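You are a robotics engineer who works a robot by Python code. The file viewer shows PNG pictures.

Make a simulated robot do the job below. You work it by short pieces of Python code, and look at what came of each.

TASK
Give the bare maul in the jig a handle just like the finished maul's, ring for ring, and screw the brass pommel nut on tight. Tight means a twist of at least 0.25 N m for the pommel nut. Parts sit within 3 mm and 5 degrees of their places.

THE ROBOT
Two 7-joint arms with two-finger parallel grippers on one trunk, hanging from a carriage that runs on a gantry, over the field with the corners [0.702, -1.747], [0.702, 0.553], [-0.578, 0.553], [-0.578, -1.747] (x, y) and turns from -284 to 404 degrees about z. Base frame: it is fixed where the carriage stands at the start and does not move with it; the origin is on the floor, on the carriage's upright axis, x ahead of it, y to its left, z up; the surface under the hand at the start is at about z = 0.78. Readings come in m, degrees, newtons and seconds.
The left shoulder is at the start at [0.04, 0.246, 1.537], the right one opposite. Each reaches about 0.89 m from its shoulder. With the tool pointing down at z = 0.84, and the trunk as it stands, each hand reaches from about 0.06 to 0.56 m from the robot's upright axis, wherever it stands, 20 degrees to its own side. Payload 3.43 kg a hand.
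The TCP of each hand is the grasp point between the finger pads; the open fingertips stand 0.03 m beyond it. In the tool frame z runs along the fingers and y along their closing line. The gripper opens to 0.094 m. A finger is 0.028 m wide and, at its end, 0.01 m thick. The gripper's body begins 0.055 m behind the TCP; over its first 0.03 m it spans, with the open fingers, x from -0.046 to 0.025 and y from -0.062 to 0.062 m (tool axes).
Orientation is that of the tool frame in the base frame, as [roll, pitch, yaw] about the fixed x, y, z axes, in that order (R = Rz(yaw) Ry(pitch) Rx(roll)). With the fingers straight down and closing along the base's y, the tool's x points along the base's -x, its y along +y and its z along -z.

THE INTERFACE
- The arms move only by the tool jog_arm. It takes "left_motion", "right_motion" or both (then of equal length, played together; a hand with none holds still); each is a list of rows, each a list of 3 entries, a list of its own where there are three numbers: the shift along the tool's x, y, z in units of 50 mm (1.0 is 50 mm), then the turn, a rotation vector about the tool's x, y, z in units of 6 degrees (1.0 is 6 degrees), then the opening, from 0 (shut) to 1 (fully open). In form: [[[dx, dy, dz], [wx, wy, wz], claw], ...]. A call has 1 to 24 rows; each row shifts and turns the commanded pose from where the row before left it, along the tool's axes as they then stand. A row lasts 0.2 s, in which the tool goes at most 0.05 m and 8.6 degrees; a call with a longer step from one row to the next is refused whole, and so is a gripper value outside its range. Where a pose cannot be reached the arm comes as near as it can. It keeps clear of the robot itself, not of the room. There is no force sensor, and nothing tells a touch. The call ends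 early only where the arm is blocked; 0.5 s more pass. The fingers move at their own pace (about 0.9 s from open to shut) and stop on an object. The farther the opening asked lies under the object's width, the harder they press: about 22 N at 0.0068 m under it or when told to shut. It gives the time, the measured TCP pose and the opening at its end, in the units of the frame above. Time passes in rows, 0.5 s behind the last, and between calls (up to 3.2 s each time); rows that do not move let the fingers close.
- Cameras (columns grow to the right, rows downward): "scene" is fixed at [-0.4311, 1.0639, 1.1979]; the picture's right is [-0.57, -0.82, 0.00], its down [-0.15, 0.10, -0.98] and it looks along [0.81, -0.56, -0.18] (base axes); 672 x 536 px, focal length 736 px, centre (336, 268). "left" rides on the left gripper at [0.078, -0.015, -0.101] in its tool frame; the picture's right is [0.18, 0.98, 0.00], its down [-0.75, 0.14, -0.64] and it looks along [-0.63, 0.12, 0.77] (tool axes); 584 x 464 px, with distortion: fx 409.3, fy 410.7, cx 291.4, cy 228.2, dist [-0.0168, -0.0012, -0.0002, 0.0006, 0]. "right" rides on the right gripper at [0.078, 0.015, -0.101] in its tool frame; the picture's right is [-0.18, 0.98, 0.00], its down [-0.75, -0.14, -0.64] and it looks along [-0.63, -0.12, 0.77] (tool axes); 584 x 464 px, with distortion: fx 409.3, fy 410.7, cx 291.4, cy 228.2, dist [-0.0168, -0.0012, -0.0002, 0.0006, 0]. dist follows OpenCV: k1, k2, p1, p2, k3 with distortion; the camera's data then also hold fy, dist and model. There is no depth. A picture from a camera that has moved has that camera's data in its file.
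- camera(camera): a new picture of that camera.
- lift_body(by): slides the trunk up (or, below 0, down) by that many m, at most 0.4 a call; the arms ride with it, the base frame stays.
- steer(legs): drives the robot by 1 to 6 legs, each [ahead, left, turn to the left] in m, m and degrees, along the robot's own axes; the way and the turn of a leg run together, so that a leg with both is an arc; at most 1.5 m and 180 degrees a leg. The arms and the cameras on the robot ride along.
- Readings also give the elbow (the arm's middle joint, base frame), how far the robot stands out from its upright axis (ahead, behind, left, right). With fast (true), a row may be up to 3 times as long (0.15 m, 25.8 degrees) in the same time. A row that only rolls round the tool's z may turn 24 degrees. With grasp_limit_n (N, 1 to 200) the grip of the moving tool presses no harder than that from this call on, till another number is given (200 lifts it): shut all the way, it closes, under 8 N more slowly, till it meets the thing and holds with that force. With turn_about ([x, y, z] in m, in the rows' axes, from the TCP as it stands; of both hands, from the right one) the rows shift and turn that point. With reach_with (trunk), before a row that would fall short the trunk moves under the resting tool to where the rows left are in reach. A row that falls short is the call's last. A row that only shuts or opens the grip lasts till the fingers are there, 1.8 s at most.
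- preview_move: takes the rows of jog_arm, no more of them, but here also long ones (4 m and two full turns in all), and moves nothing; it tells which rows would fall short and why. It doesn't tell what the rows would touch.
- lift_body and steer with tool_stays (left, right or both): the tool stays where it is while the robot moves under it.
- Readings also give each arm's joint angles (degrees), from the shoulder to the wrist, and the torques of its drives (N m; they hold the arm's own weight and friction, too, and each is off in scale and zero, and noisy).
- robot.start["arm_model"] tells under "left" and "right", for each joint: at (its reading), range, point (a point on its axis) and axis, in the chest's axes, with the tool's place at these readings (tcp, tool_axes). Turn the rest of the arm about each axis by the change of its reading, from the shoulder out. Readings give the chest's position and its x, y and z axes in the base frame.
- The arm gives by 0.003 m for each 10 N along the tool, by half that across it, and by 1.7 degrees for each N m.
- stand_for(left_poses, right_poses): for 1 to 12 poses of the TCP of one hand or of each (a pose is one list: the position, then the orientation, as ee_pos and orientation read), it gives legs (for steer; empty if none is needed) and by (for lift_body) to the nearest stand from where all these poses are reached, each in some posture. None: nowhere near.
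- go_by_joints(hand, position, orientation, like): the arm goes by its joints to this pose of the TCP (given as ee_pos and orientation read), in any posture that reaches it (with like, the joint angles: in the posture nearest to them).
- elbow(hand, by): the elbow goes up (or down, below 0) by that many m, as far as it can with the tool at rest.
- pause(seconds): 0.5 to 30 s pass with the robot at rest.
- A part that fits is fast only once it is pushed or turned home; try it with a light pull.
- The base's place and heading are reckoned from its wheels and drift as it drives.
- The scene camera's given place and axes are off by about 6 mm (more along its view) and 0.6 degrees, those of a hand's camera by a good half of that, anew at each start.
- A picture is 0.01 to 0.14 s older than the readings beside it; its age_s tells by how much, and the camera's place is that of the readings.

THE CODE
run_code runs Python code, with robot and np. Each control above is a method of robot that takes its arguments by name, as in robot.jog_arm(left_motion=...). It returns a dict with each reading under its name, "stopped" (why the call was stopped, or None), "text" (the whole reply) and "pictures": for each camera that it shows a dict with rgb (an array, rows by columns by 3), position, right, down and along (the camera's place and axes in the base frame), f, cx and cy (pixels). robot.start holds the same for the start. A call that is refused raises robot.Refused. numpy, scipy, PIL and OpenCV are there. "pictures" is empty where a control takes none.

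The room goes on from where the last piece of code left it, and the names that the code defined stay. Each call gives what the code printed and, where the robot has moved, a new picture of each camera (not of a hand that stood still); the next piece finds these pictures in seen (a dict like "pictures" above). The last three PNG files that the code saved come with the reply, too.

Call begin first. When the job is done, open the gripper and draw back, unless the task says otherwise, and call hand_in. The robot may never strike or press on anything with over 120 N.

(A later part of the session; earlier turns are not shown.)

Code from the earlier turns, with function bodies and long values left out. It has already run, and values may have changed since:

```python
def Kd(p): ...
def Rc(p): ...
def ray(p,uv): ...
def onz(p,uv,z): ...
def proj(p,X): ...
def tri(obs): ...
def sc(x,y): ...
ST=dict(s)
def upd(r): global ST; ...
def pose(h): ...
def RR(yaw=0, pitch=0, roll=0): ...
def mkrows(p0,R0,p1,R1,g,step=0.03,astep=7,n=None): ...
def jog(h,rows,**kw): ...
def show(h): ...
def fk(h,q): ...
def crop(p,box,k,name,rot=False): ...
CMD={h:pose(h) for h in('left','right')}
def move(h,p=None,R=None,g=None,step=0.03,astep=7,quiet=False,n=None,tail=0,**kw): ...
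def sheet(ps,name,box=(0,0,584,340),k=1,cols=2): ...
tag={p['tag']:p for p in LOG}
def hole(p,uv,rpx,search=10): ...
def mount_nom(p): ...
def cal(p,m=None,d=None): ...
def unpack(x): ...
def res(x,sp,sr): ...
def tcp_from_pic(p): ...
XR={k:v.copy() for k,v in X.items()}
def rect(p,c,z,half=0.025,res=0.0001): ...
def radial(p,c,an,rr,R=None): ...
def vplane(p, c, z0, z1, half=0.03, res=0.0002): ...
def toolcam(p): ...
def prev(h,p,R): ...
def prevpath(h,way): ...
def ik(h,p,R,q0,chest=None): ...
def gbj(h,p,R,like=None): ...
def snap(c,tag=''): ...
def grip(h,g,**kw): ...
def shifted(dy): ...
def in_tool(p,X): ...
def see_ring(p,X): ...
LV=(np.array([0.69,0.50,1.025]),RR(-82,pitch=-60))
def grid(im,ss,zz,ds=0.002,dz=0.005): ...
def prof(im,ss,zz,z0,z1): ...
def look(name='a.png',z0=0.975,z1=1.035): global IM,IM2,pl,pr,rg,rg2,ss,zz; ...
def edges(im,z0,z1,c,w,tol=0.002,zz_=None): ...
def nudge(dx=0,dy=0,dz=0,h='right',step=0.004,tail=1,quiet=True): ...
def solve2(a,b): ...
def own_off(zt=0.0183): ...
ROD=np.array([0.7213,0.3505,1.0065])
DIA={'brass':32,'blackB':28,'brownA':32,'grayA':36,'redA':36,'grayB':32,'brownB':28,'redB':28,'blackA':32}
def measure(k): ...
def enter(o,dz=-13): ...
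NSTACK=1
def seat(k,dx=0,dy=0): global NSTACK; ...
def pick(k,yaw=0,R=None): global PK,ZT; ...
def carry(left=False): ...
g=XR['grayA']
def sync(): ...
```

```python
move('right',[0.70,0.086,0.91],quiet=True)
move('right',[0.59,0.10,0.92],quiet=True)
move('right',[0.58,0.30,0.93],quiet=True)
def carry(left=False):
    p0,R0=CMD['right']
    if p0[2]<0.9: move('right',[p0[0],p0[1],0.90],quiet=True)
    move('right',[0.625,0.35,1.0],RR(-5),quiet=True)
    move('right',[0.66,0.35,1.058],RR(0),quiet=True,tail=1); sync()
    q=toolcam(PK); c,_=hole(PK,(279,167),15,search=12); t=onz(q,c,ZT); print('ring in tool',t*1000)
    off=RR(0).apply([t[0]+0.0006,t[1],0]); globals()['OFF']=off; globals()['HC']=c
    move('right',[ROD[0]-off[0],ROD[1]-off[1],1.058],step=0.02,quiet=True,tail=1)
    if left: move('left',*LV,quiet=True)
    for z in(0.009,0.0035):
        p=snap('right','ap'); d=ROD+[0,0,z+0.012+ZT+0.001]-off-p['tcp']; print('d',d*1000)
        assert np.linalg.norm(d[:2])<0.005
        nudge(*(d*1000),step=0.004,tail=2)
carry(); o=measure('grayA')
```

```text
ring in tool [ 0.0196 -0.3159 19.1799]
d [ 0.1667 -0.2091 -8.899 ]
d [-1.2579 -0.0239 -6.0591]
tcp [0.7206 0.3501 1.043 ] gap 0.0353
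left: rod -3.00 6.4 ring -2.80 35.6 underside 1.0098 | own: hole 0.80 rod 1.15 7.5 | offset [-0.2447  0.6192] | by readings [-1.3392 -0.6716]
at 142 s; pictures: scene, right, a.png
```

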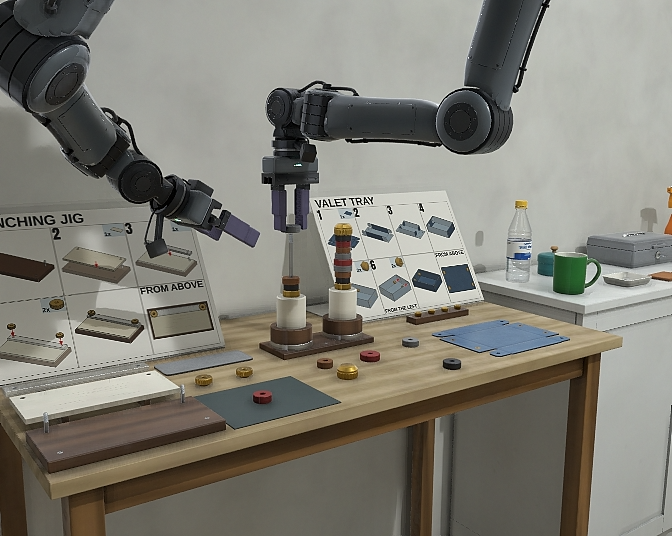

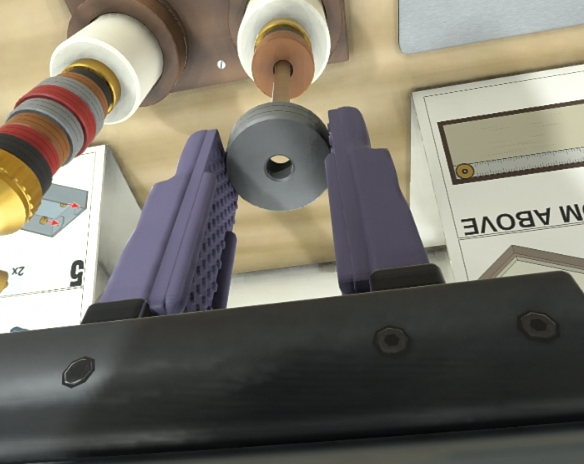

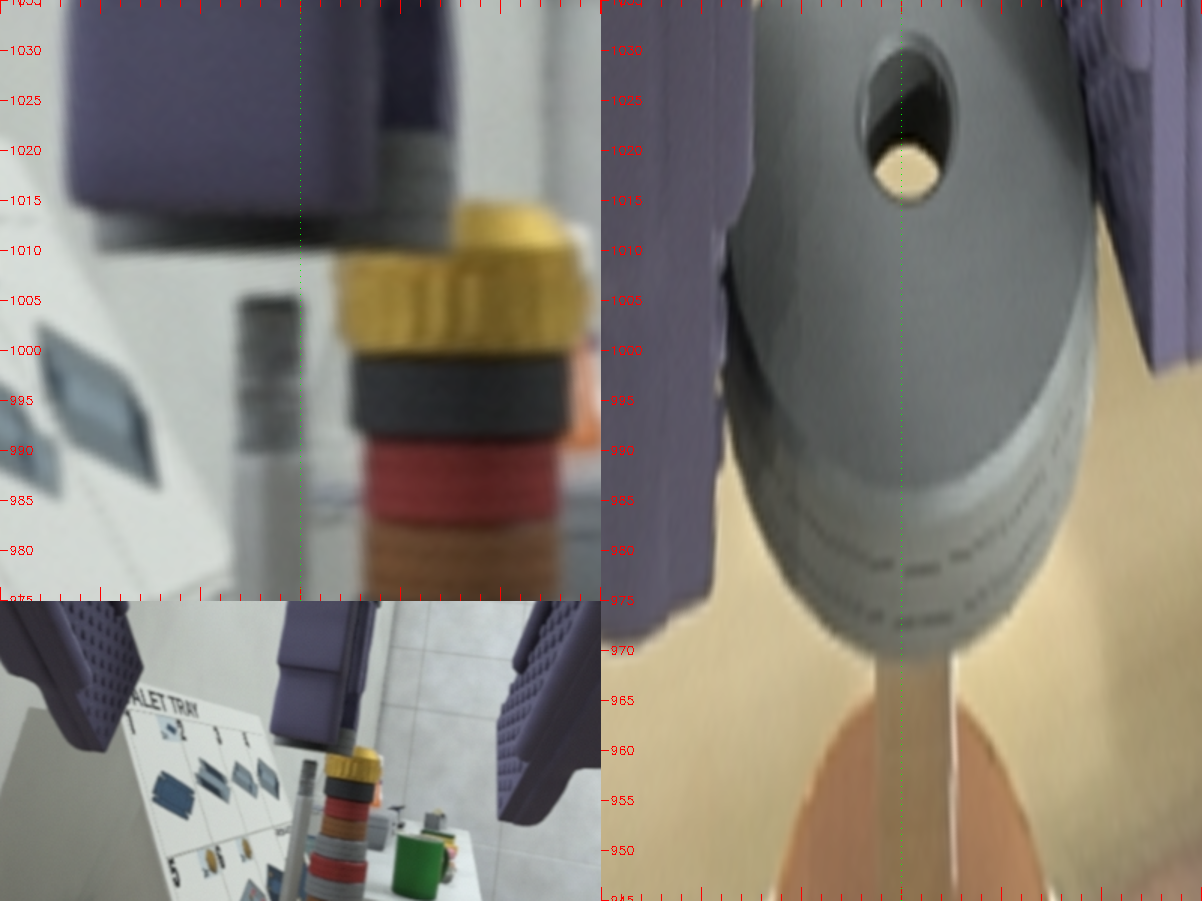

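```python
enter(o*1.3,-14)
```

```text
right t 144.0 pos [0.7217, 0.3511, 1.0287] ori [179.9, -0.1, 179.9] gap 0.0353 q [9.3, -2.9, -18.7, 86.8, 2.7, -96.6, 16.8]
   err mm [ 0.6807  1.0001 -0.3419] deg [ 0.1001  0.0999 -0.1001] chest [0.2544, 0.4524, 1.5356]
at 144 s; pictures: scene, right, a.png
```

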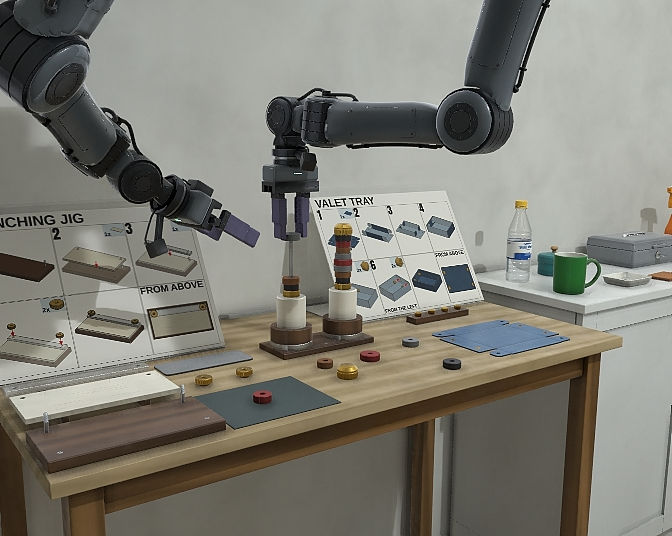

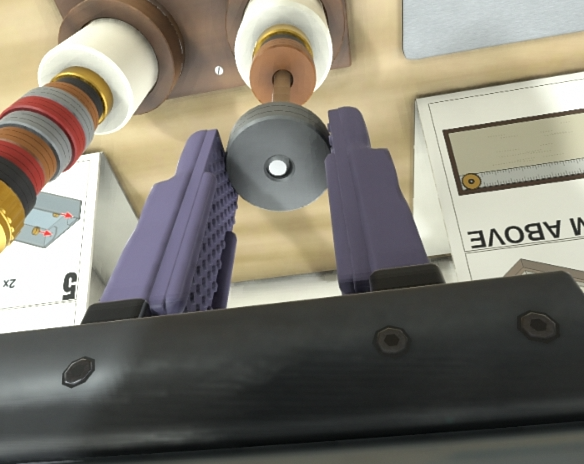

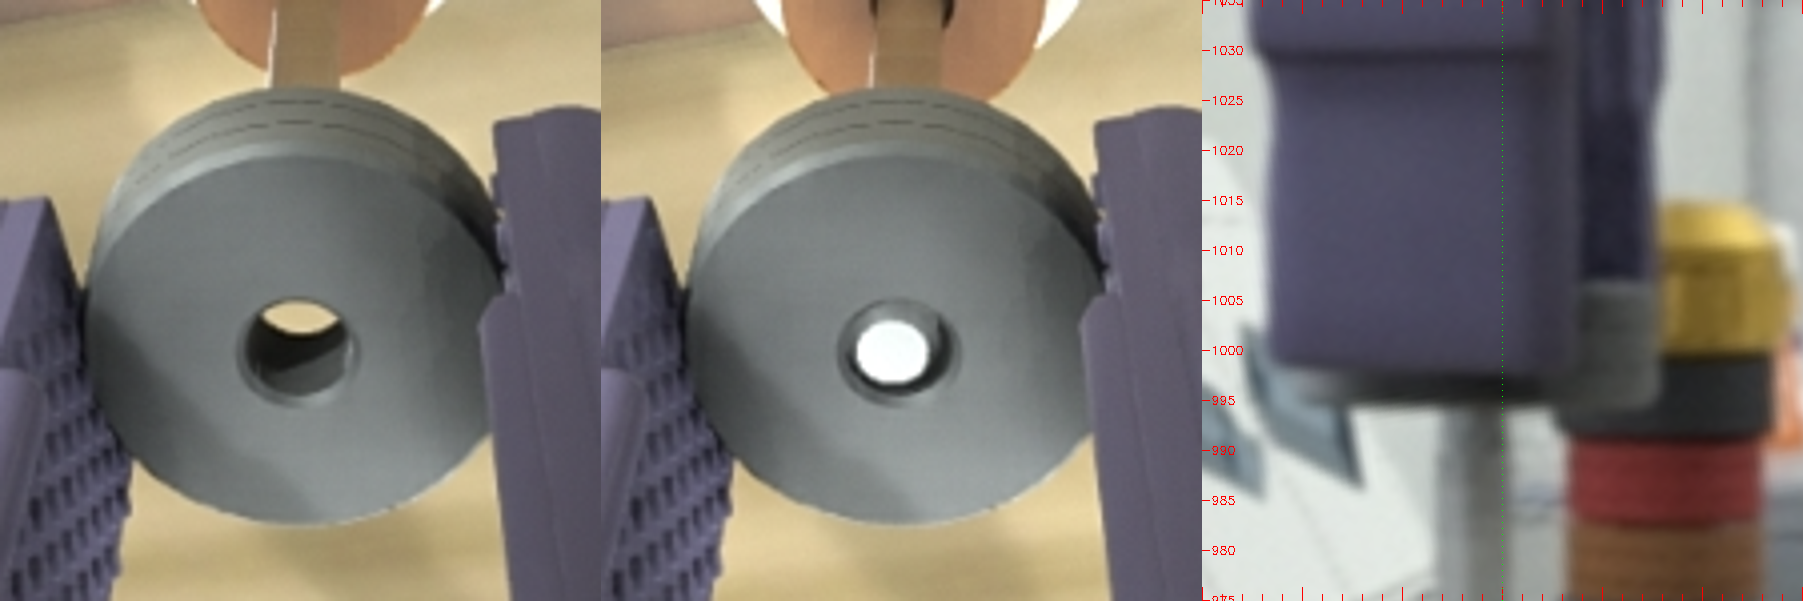

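```python
seat('grayA',0,-0.5)
move('right',[0.64,0.34,1.05],quiet=True)
move('right',[0.59,0.27,0.94],quiet=True,tail=1); sync()
pick('redA',0)
carry(); o=measure('redA')
```

```text
right t 147.5 pos [0.721, 0.3508, 0.9602] ori [179.9, -0.1, 179.9] gap 0.0353 q [9.9, -3.6, -18.0, 75.2, 2.6, -85.7, 16.4]
   err mm [-0.0193  1.2001  0.197 ] deg [ 0.1001  0.0999 -0.1001] chest [0.2544, 0.4524, 1.5356]
seen [0.5932 0.2601 0.7943] shift [ 0.332 -0.101  0.   ] [8.537  9.0544]
d [-2.1203  0.9637 -5.1303]
in tool [-0.5679 -0.6377 18.6409] [7.6664 9.4287]
gap 0.0374 0.0374
ring in tool [-0.6043 -0.4163 18.6409]
d [ -0.695    0.2513 -11.0897]
d [-0.0343  0.5119 -4.8829]
tcp [0.7205 0.3506 1.042 ] gap 0.0374
left: rod -2.95 6.7 ring -2.70 35.6 underside 1.0105 | own: hole 0.34 rod 0.85 7.3 | offset [-0.3401  0.8102] | by readings [-0.7896 -0.3626]
at 165 s; pictures: scene, right, b.png, c.png, a.png
```

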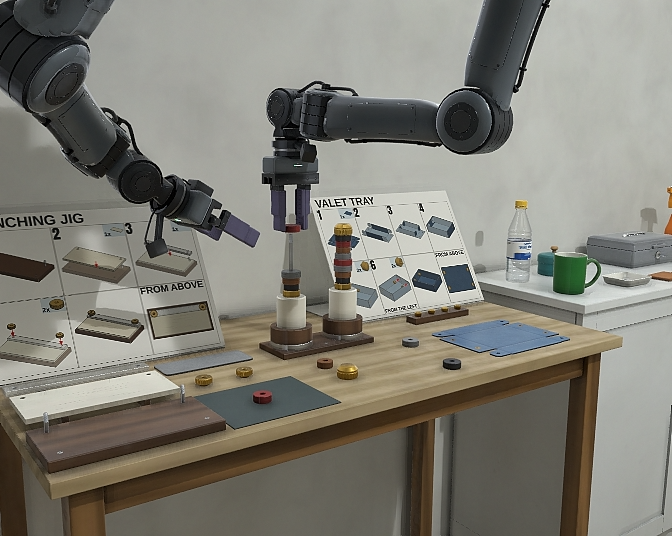

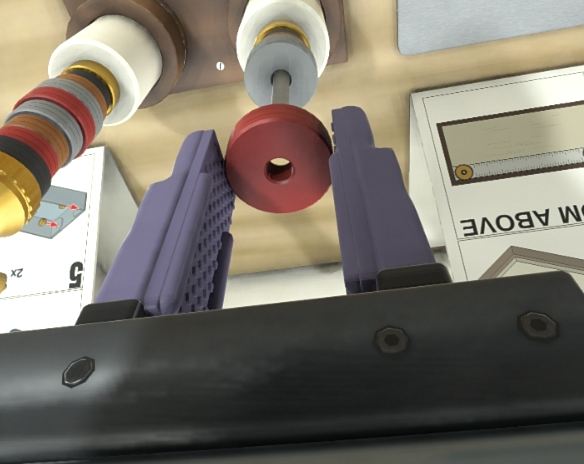

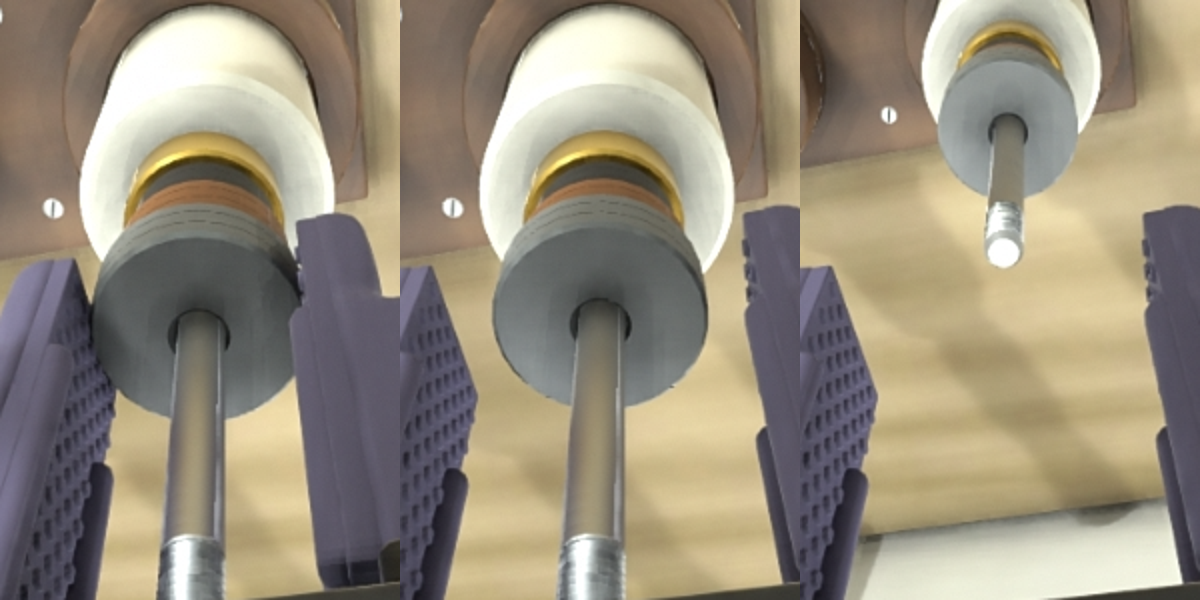

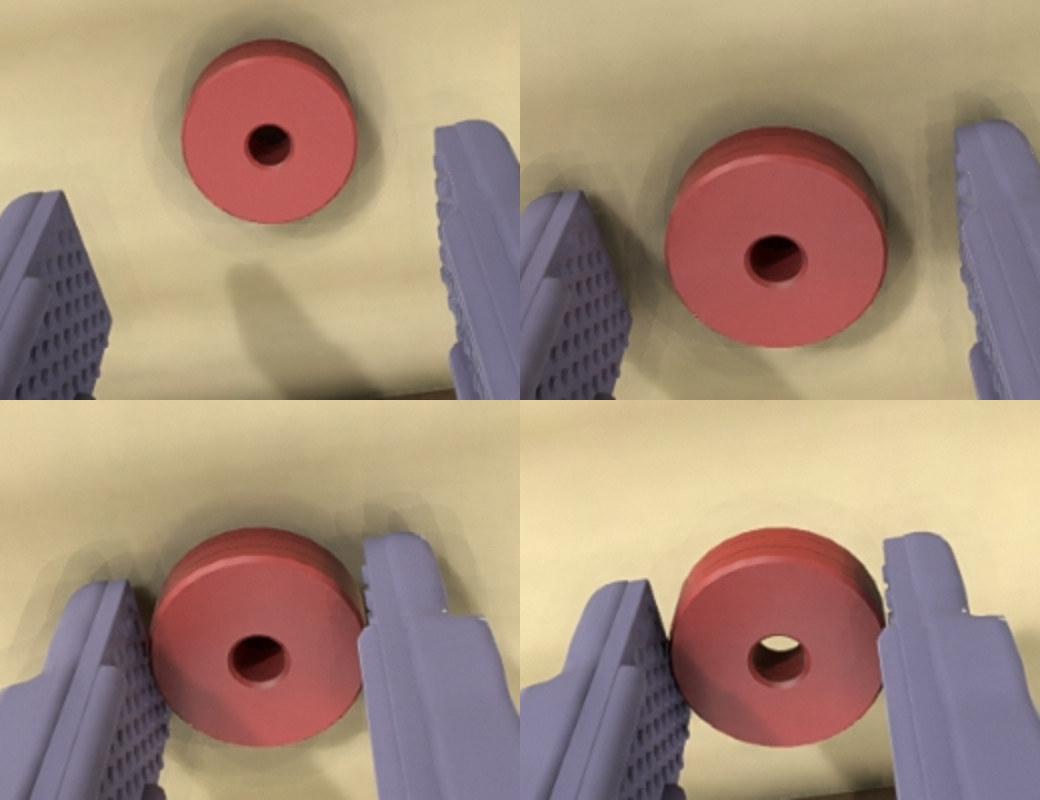

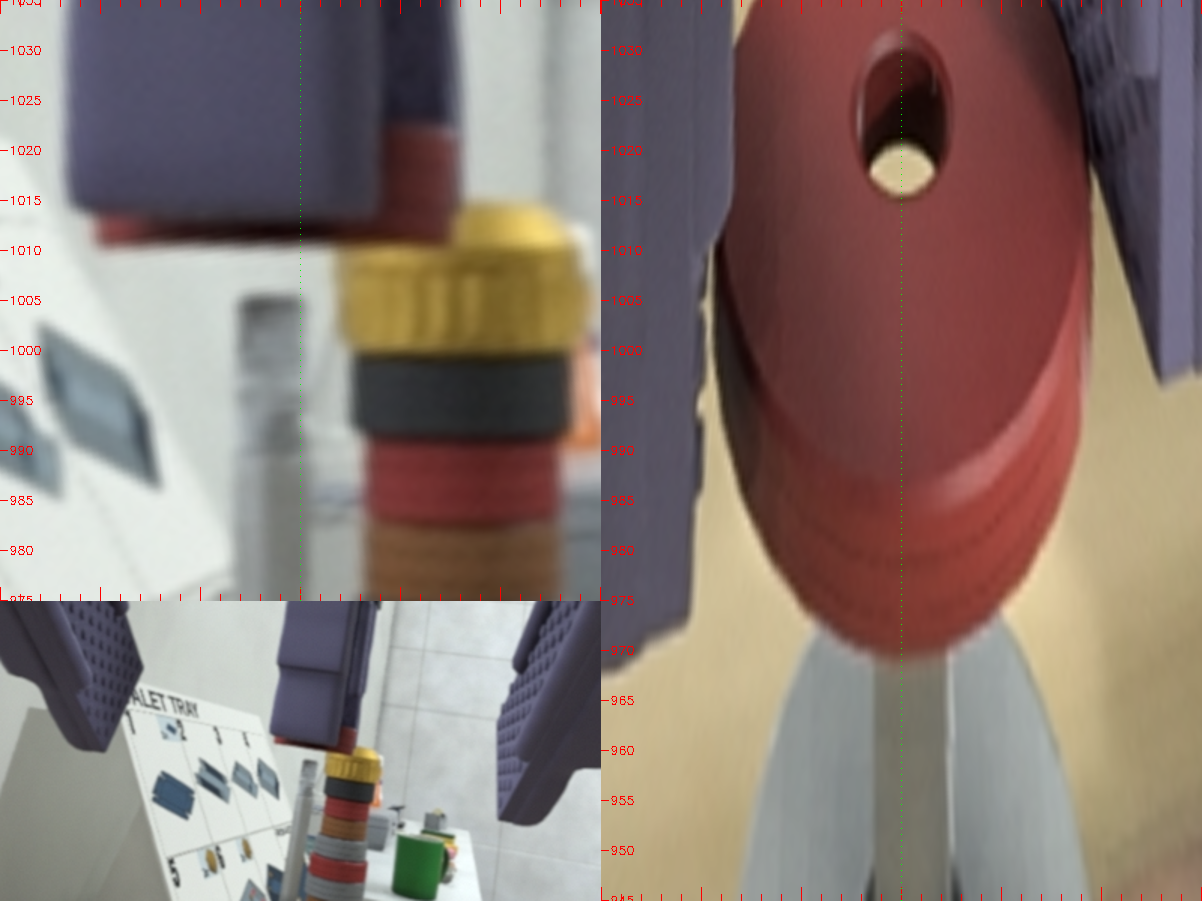

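```python
enter(o*1.7,-14)
```

```text
right t 167.6 pos [0.7219, 0.351, 1.0271] ori [179.8, -0.2, 179.9] gap 0.0374 q [9.2, -2.9, -19.1, 86.7, 5.7, -96.6, 14.2]
   err mm [ 0.9867  0.1469 -0.9274] deg [ 0.2002  0.1998 -0.1003] chest [0.2544, 0.4524, 1.5356]
at 168 s; pictures: scene, right, a.png
```

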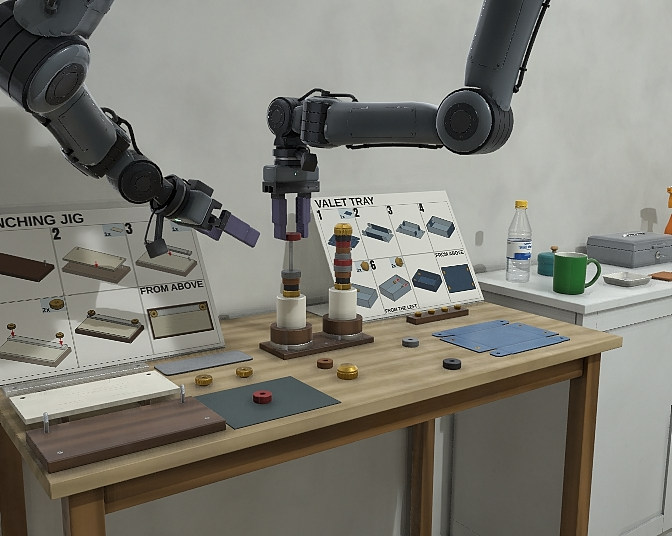

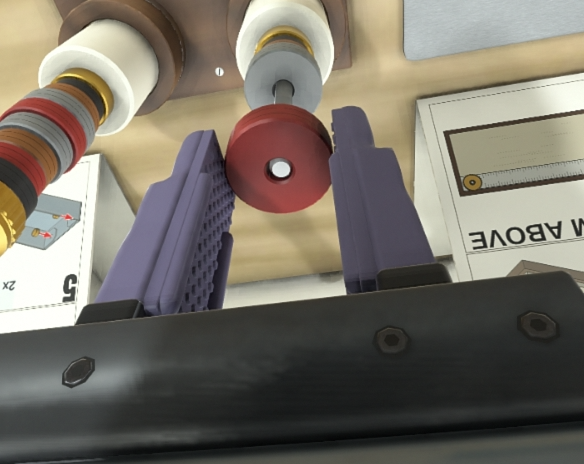

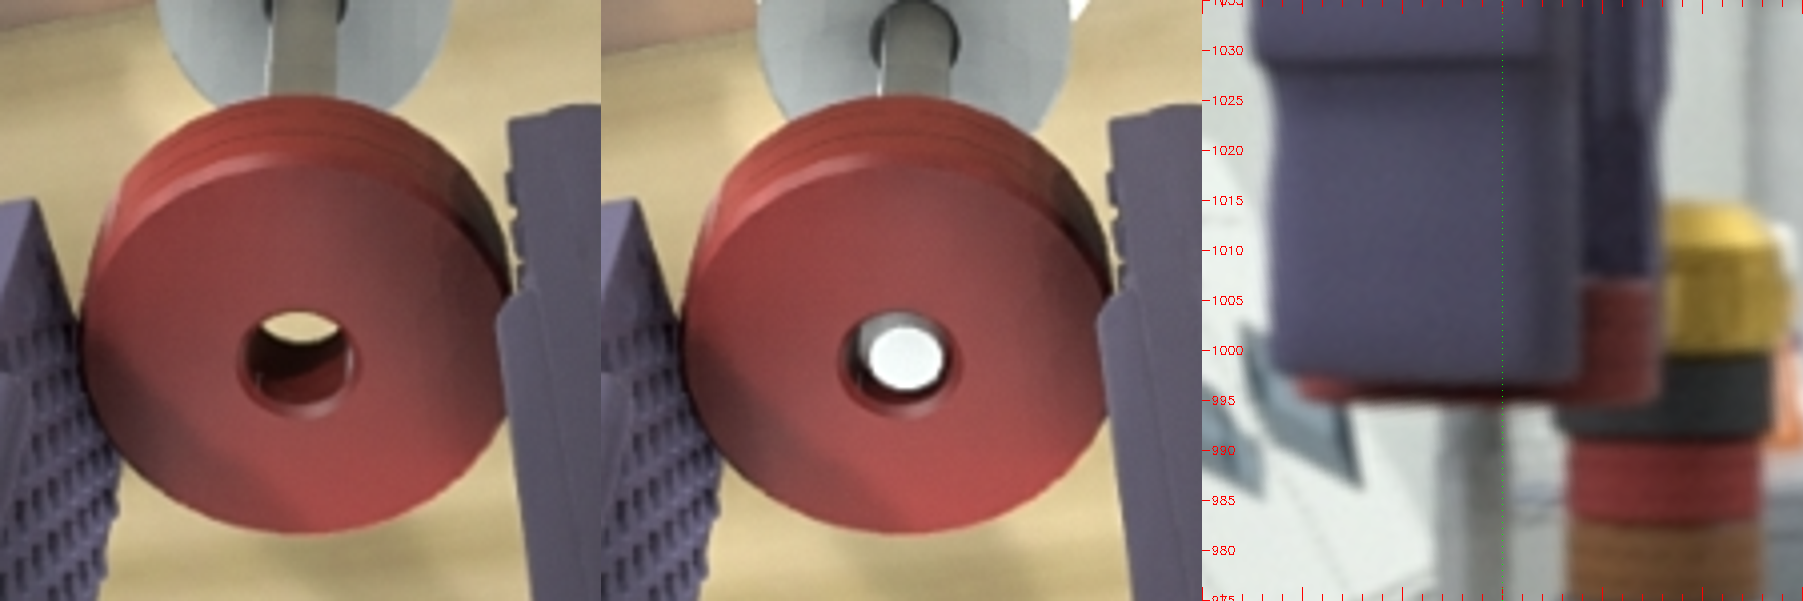

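```python
seat('redA',0,0.4)
move('right',[0.63,0.34,1.05],quiet=True)
move('right',[0.59,0.22,0.95],quiet=True)
move('right',[0.60,0.14,0.90],quiet=True,tail=1); sync()
pick('grayB',0)
move('right',[0.59,0.15,0.90],quiet=True)
move('right',[0.58,0.30,0.93],quiet=True)
carry(); o=measure('grayB')
```

```text
right t 170.8 pos [0.7216, 0.35, 0.9679] ori [179.8, -0.2, 179.9] gap 0.0374 q [9.5, -3.8, -18.2, 76.7, 5.4, -87.0, 13.8]
   err mm [ 0.6867 -1.2531 -0.6504] deg [ 0.2002  0.1998 -0.1003] chest [0.2545, 0.4524, 1.5356]
seen [0.6211 0.1383 0.7943] shift [0.8815 0.0113 0.    ] [8.4854 9.501 ]
d [-1.8274  0.7603 -6.9465]
in tool [-0.6465 -1.2658 19.2533] [7.7458 9.6404]
gap 0.0327 0.0327
ring in tool [-0.5436 -0.4991 19.2533]
d [ -0.3683   0.9766 -10.4311]
d [-0.2236 -0.5673 -4.3772]
tcp [0.7235 0.3512 1.0443] gap 0.0327
left: rod -2.95 6.7 ring -4.70 32.0 underside 1.0107 | own: hole -0.95 rod -0.20 7.0 | offset [1.7801 0.5139] | by readings [2.1748 0.2248]
at 192 s; pictures: scene, right, b.png, c.png, a.png
```

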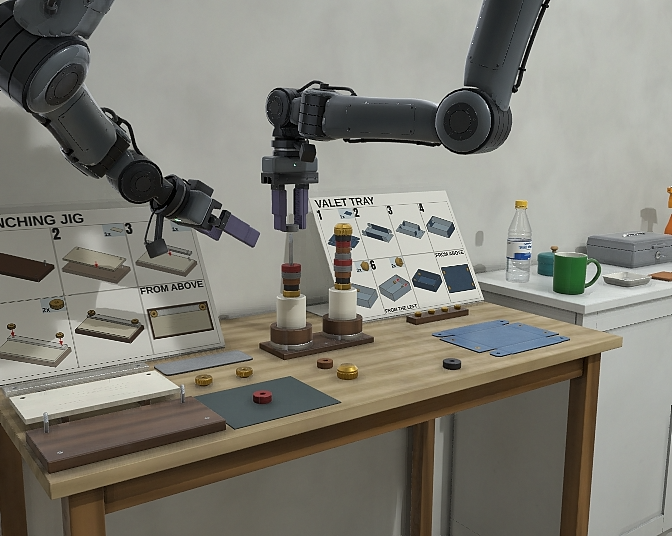

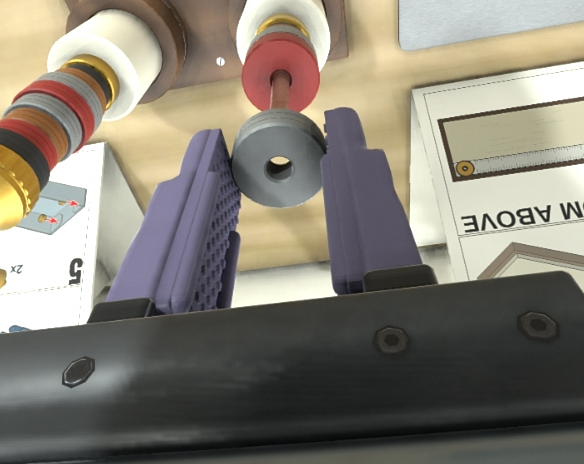

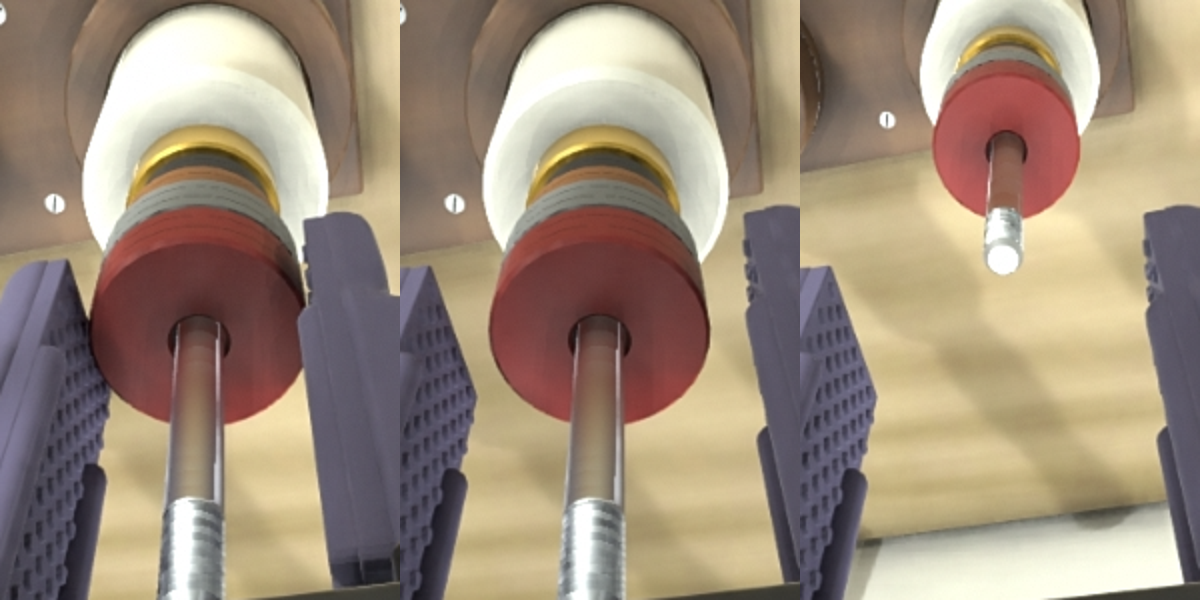

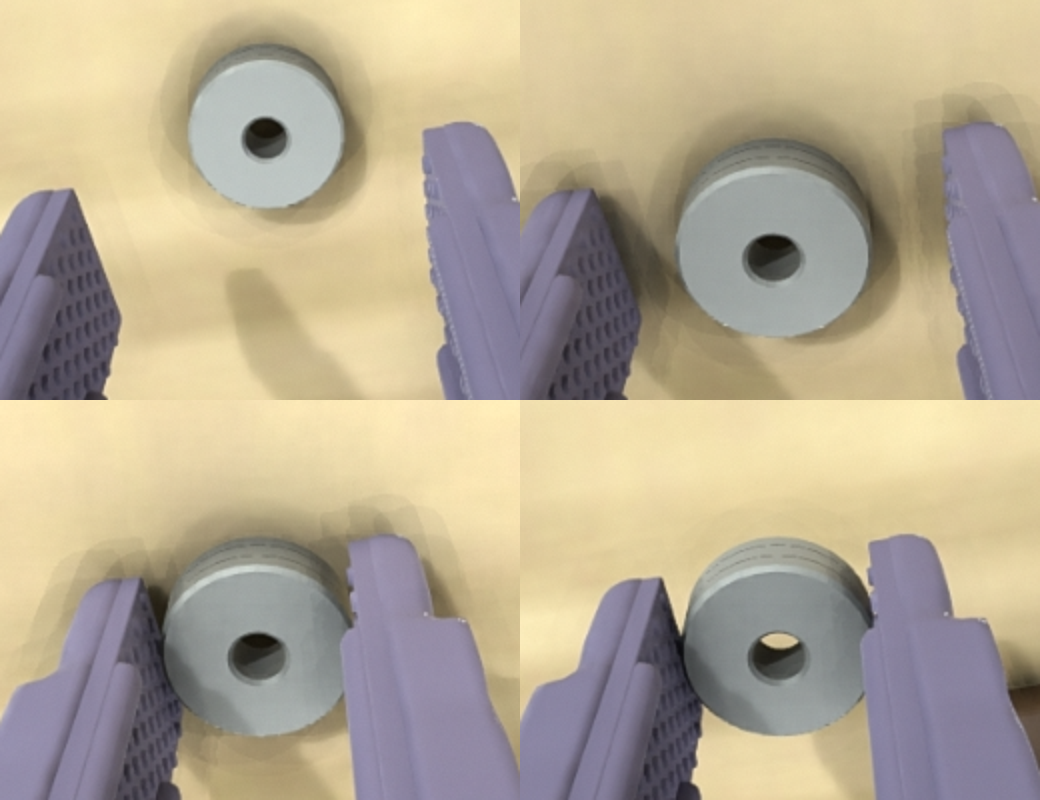

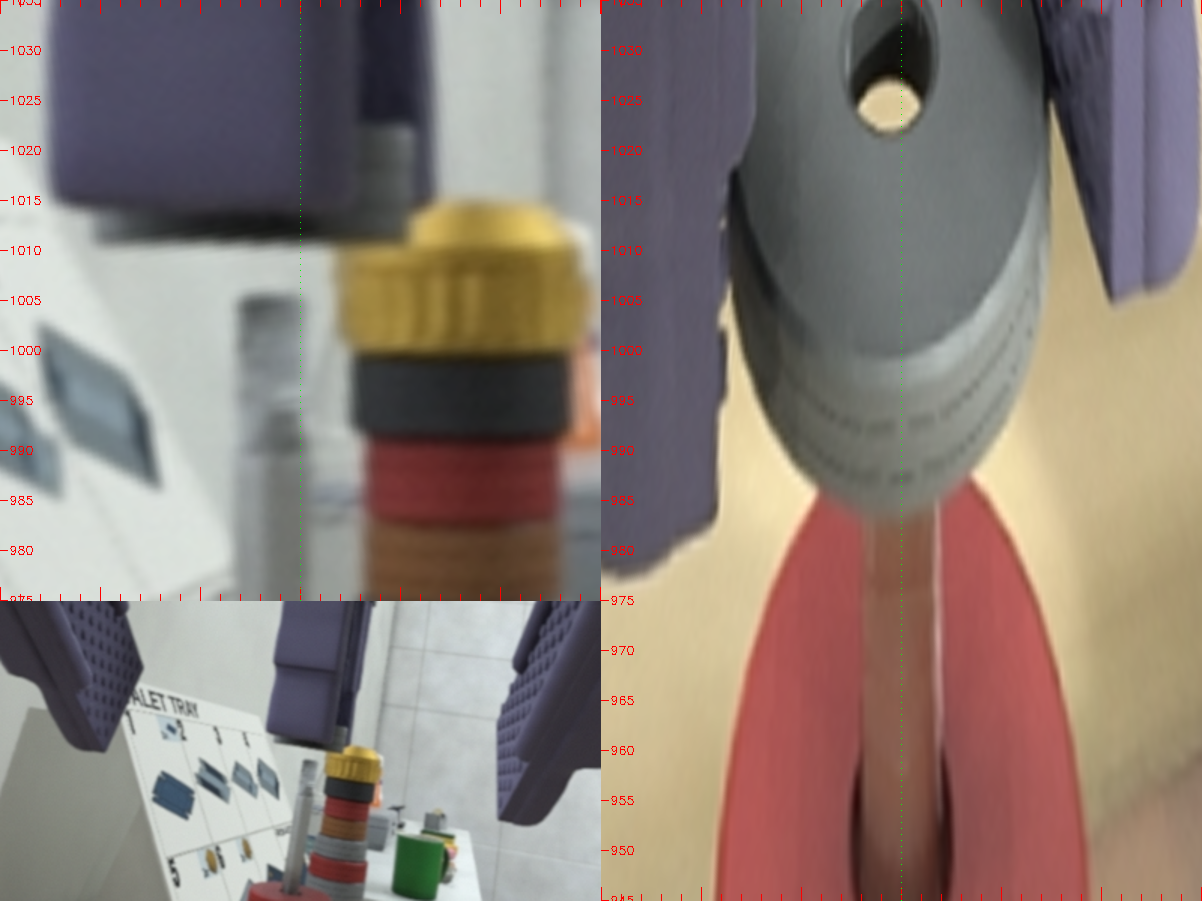

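```python
nudge(-1.7,-0.7,-1.5,tail=2); o=measure('grayB')
```

```text
tcp [0.7216 0.3506 1.0428] gap 0.0327
left: rod -2.95 6.7 ring -3.55 31.7 underside 1.0096 | own: hole 0.18 rod 0.10 7.6 | offset [ 0.7302 -0.0521] | by readings [ 0.225  -0.4168]
at 193 s; pictures: scene, a.png
```

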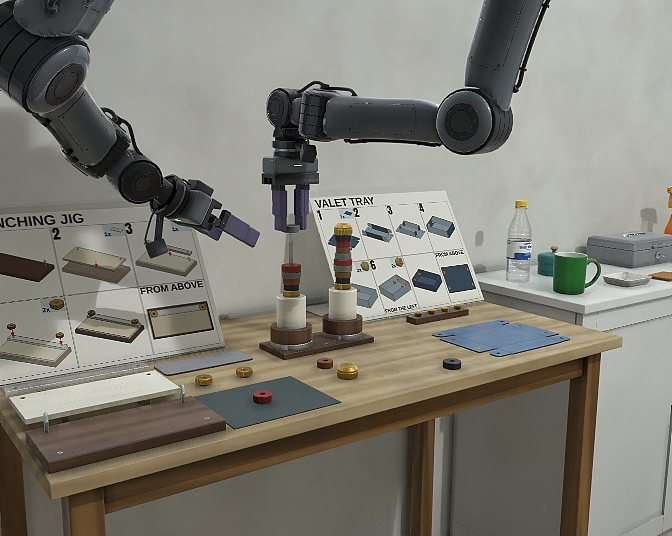

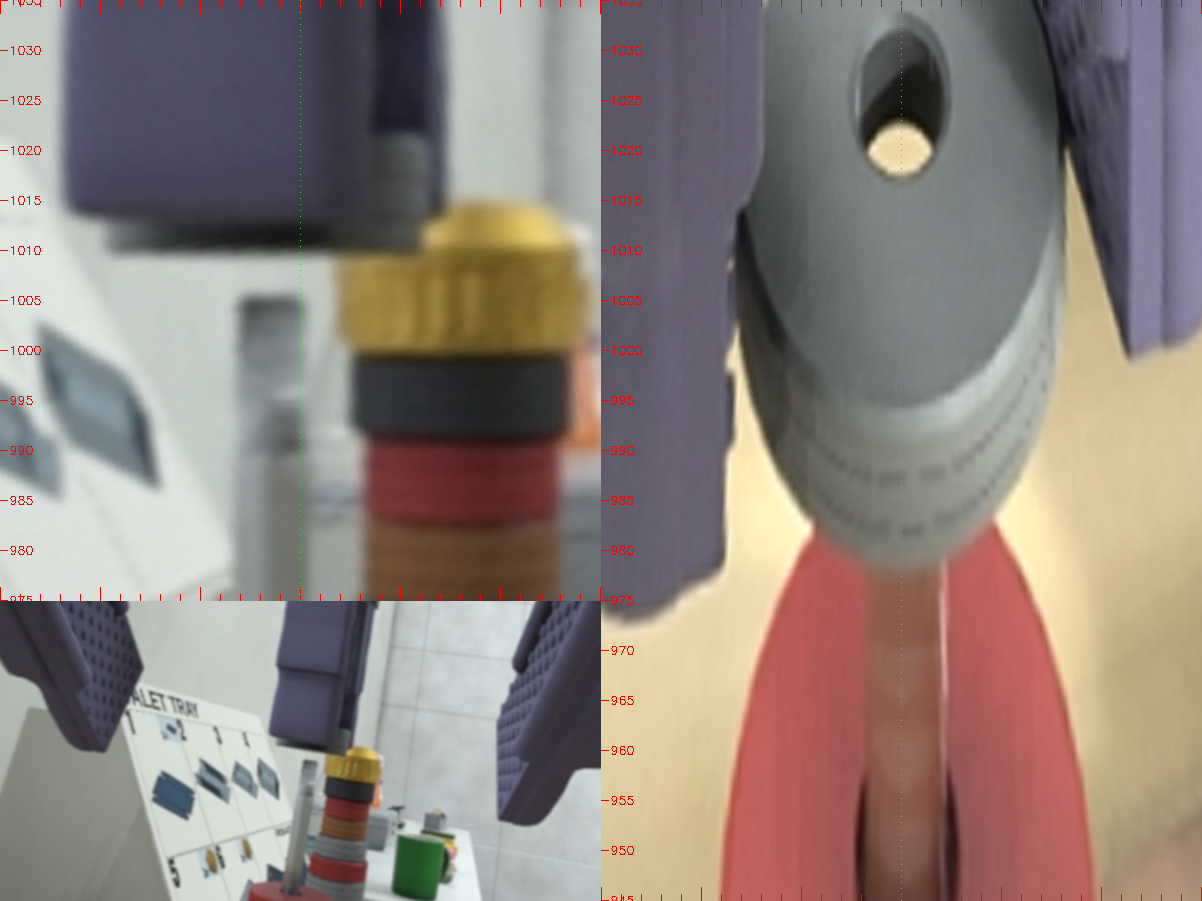

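```python
enter(o*1.4,-13)
```

```text
right t 194.7 pos [0.7202, 0.3502, 1.0291] ori [180.0, 0.0, 179.8] gap 0.0327 q [9.3, -2.6, -20.1, 87.0, 8.1, -96.7, 12.8]
   err mm [ 1.7489 -0.5522  0.4083] deg [ 0.   0.  -0.2] chest [0.2545, 0.4524, 1.5353]
at 195 s; pictures: scene, right, a.png
```

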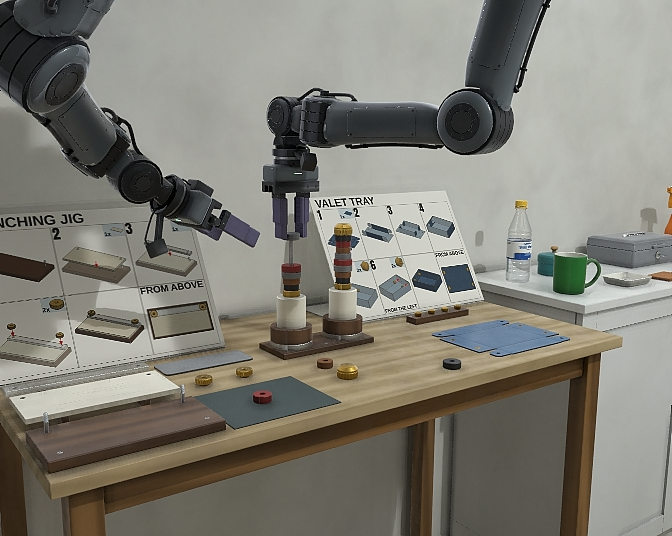

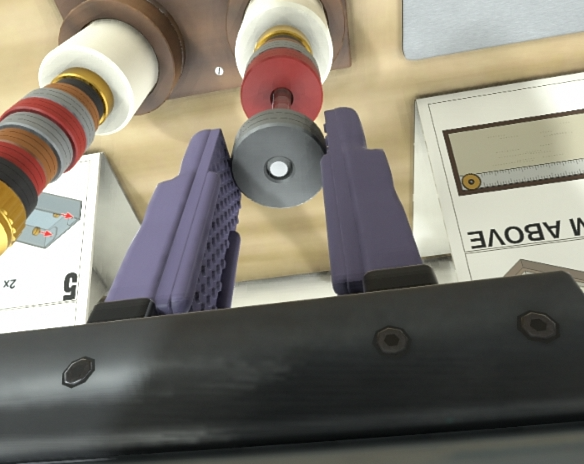

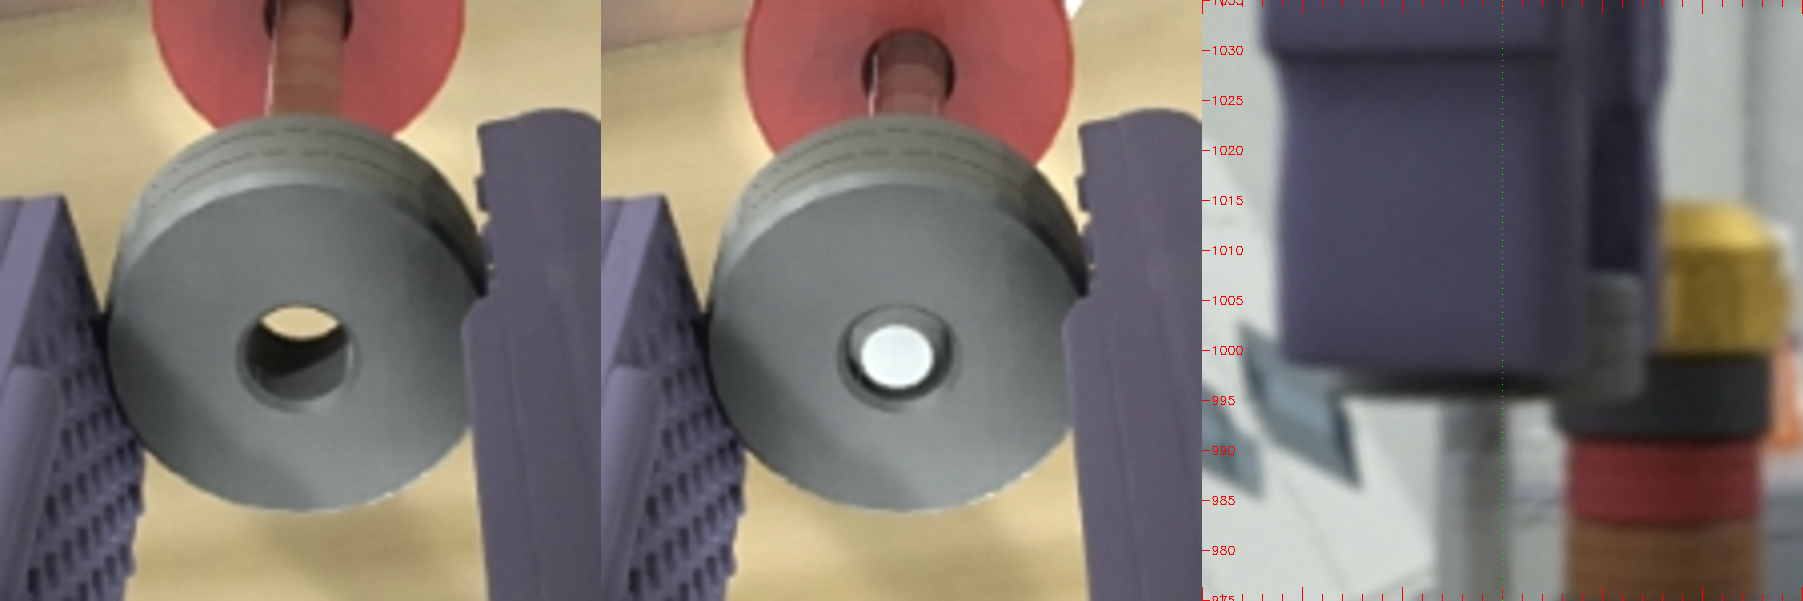

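```python
def seat(k,dx=0,dy=0):
    global NSTACK
    ztop=0.8895+0.012*NSTACK
    z=max(0.959,ztop+0.012+ZT+0.0025)
    nudge(dx,dy,0)
    e=snap('right')['tcp']-CMD['right'][0]
    nudge(0,0,(z-e[2]-CMD['right'][0][2])*1000,step=0.005,quiet=False)
    pa=snap('right','low')
    grip('right',(DIA[k]+16)/94); pb=snap('right','rel')
    nudge(0,0,(1.058-CMD['right'][0][2])*1000,step=0.02,tail=0)
    pc=snap('right','up'); NSTACK+=1
    sheet([pa,pb,pc],'b.png',(180,0,380,300),2,3)
seat('grayB',0,0)
move('right',[0.63,0.35,1.05],quiet=True)
move('right',[0.595,0.35,0.94],quiet=True,tail=1); sync()
pick('brownB',0)
carry(); o=measure('brownB')
```

```text
right t 197.3 pos [0.7209, 0.3507, 0.9828] ori [180.0, 0.1, 179.8] gap 0.0327 q [9.2, -3.5, -19.1, 79.6, 7.7, -89.4, 12.3]
   err mm [ 2.4489 -0.0522 -0.9256] deg [-0.0002 -0.1    -0.2   ] chest [0.2545, 0.4524, 1.5353]
seen [0.6027 0.3531 0.7944] shift [-0.945  -0.0691  0.    ] [8.554  8.9925]
d [-0.5637  0.4207 -7.4648]
in tool [ 1.1008 -0.2436 18.4057] [7.7622 9.5138]
gap 0.0289 0.0289
ring in tool [ 0.8287 -0.4844 18.4057]
d [  0.3804   0.6036 -10.4755]
d [ 0.7486 -0.4558 -5.3556]
tcp [0.7231 0.3511 1.0412] gap 0.0289
left: rod -2.90 6.6 ring -3.55 27.9 underside 1.0091 | own: hole -0.41 rod -0.20 8.8 | offset [0.7129 0.2463] | by readings [0.3315 0.1411]
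at 215 s; pictures: scene, right, b.png, c.png, a.png
```

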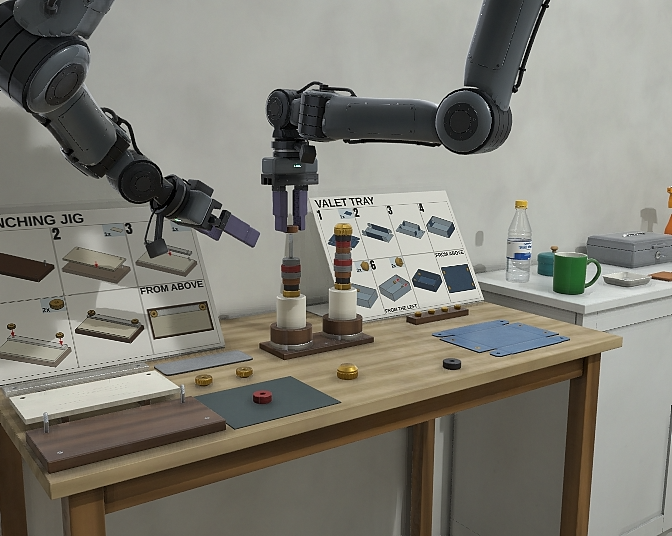

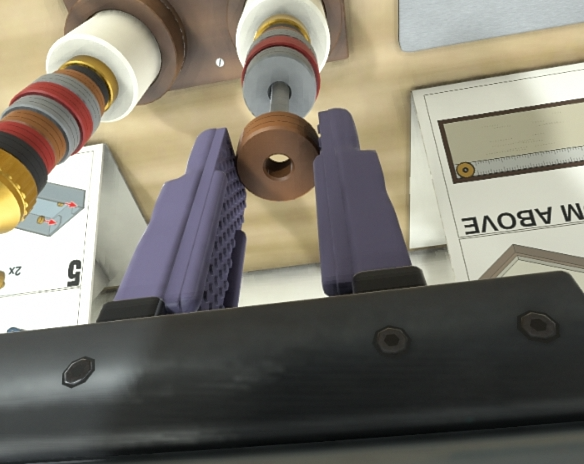

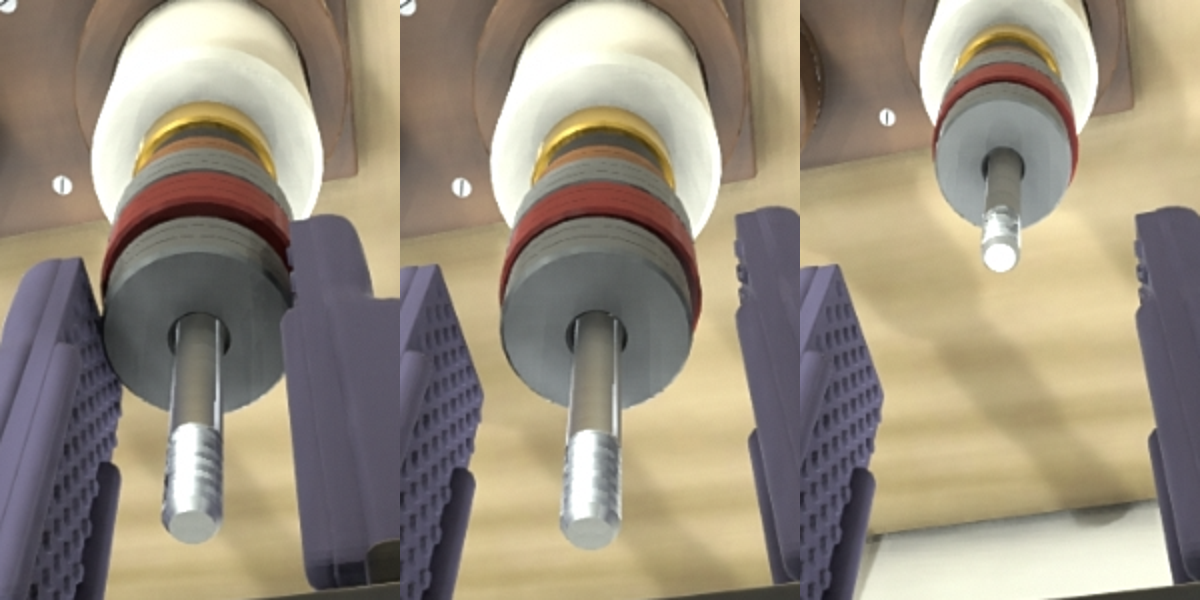

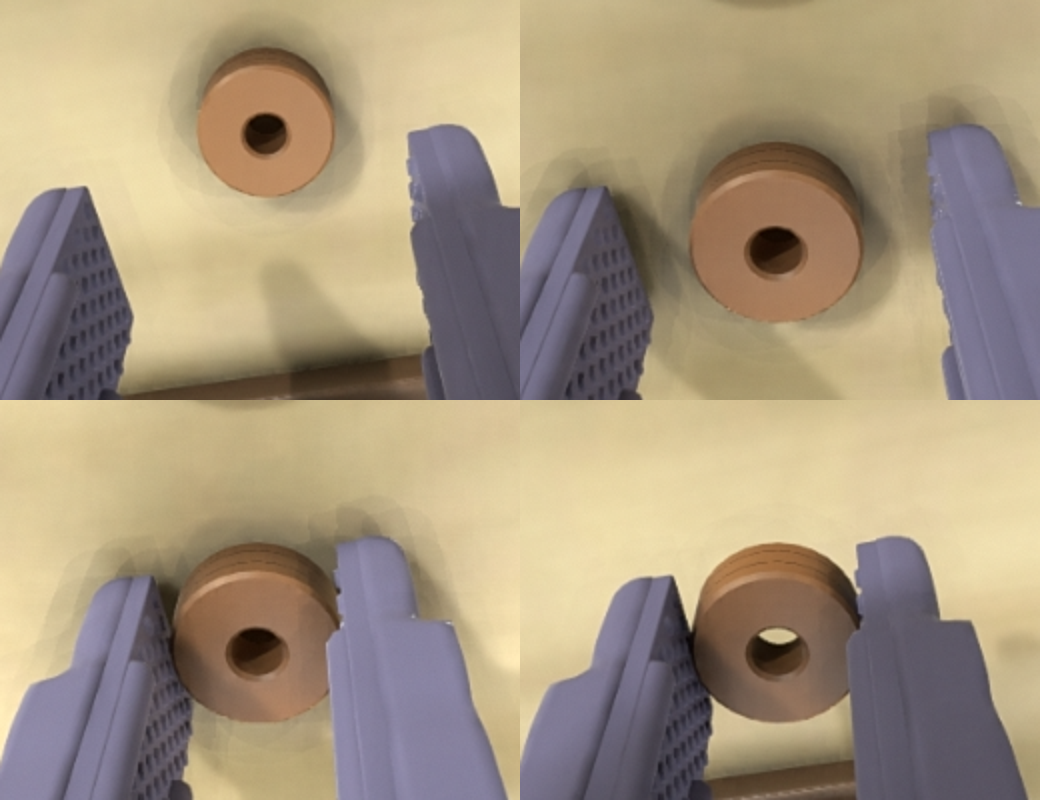

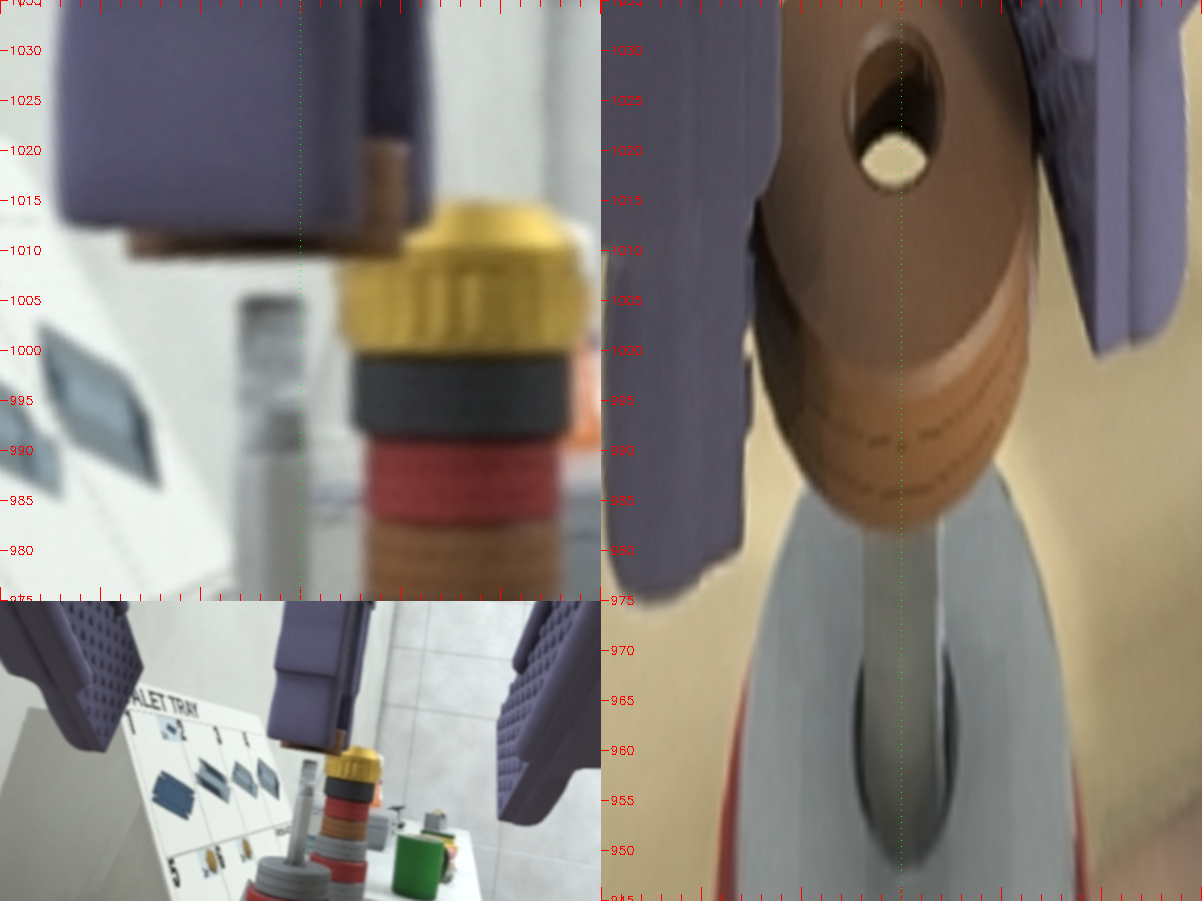

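```python
enter(np.array([0.5,0.85])/0.6,-12)
```

```text
right t 217.2 pos [0.7238, 0.3497, 1.0293] ori [179.8, -0.2, 180.0] gap 0.0289 q [9.6, -2.6, -20.1, 86.7, 8.8, -96.7, 12.1]
   err mm [ 0.4423 -0.5823 -0.8689] deg [ 0.2     0.2    -0.0003] chest [0.2544, 0.4524, 1.5353]
at 217 s; pictures: scene, right, a.png
```

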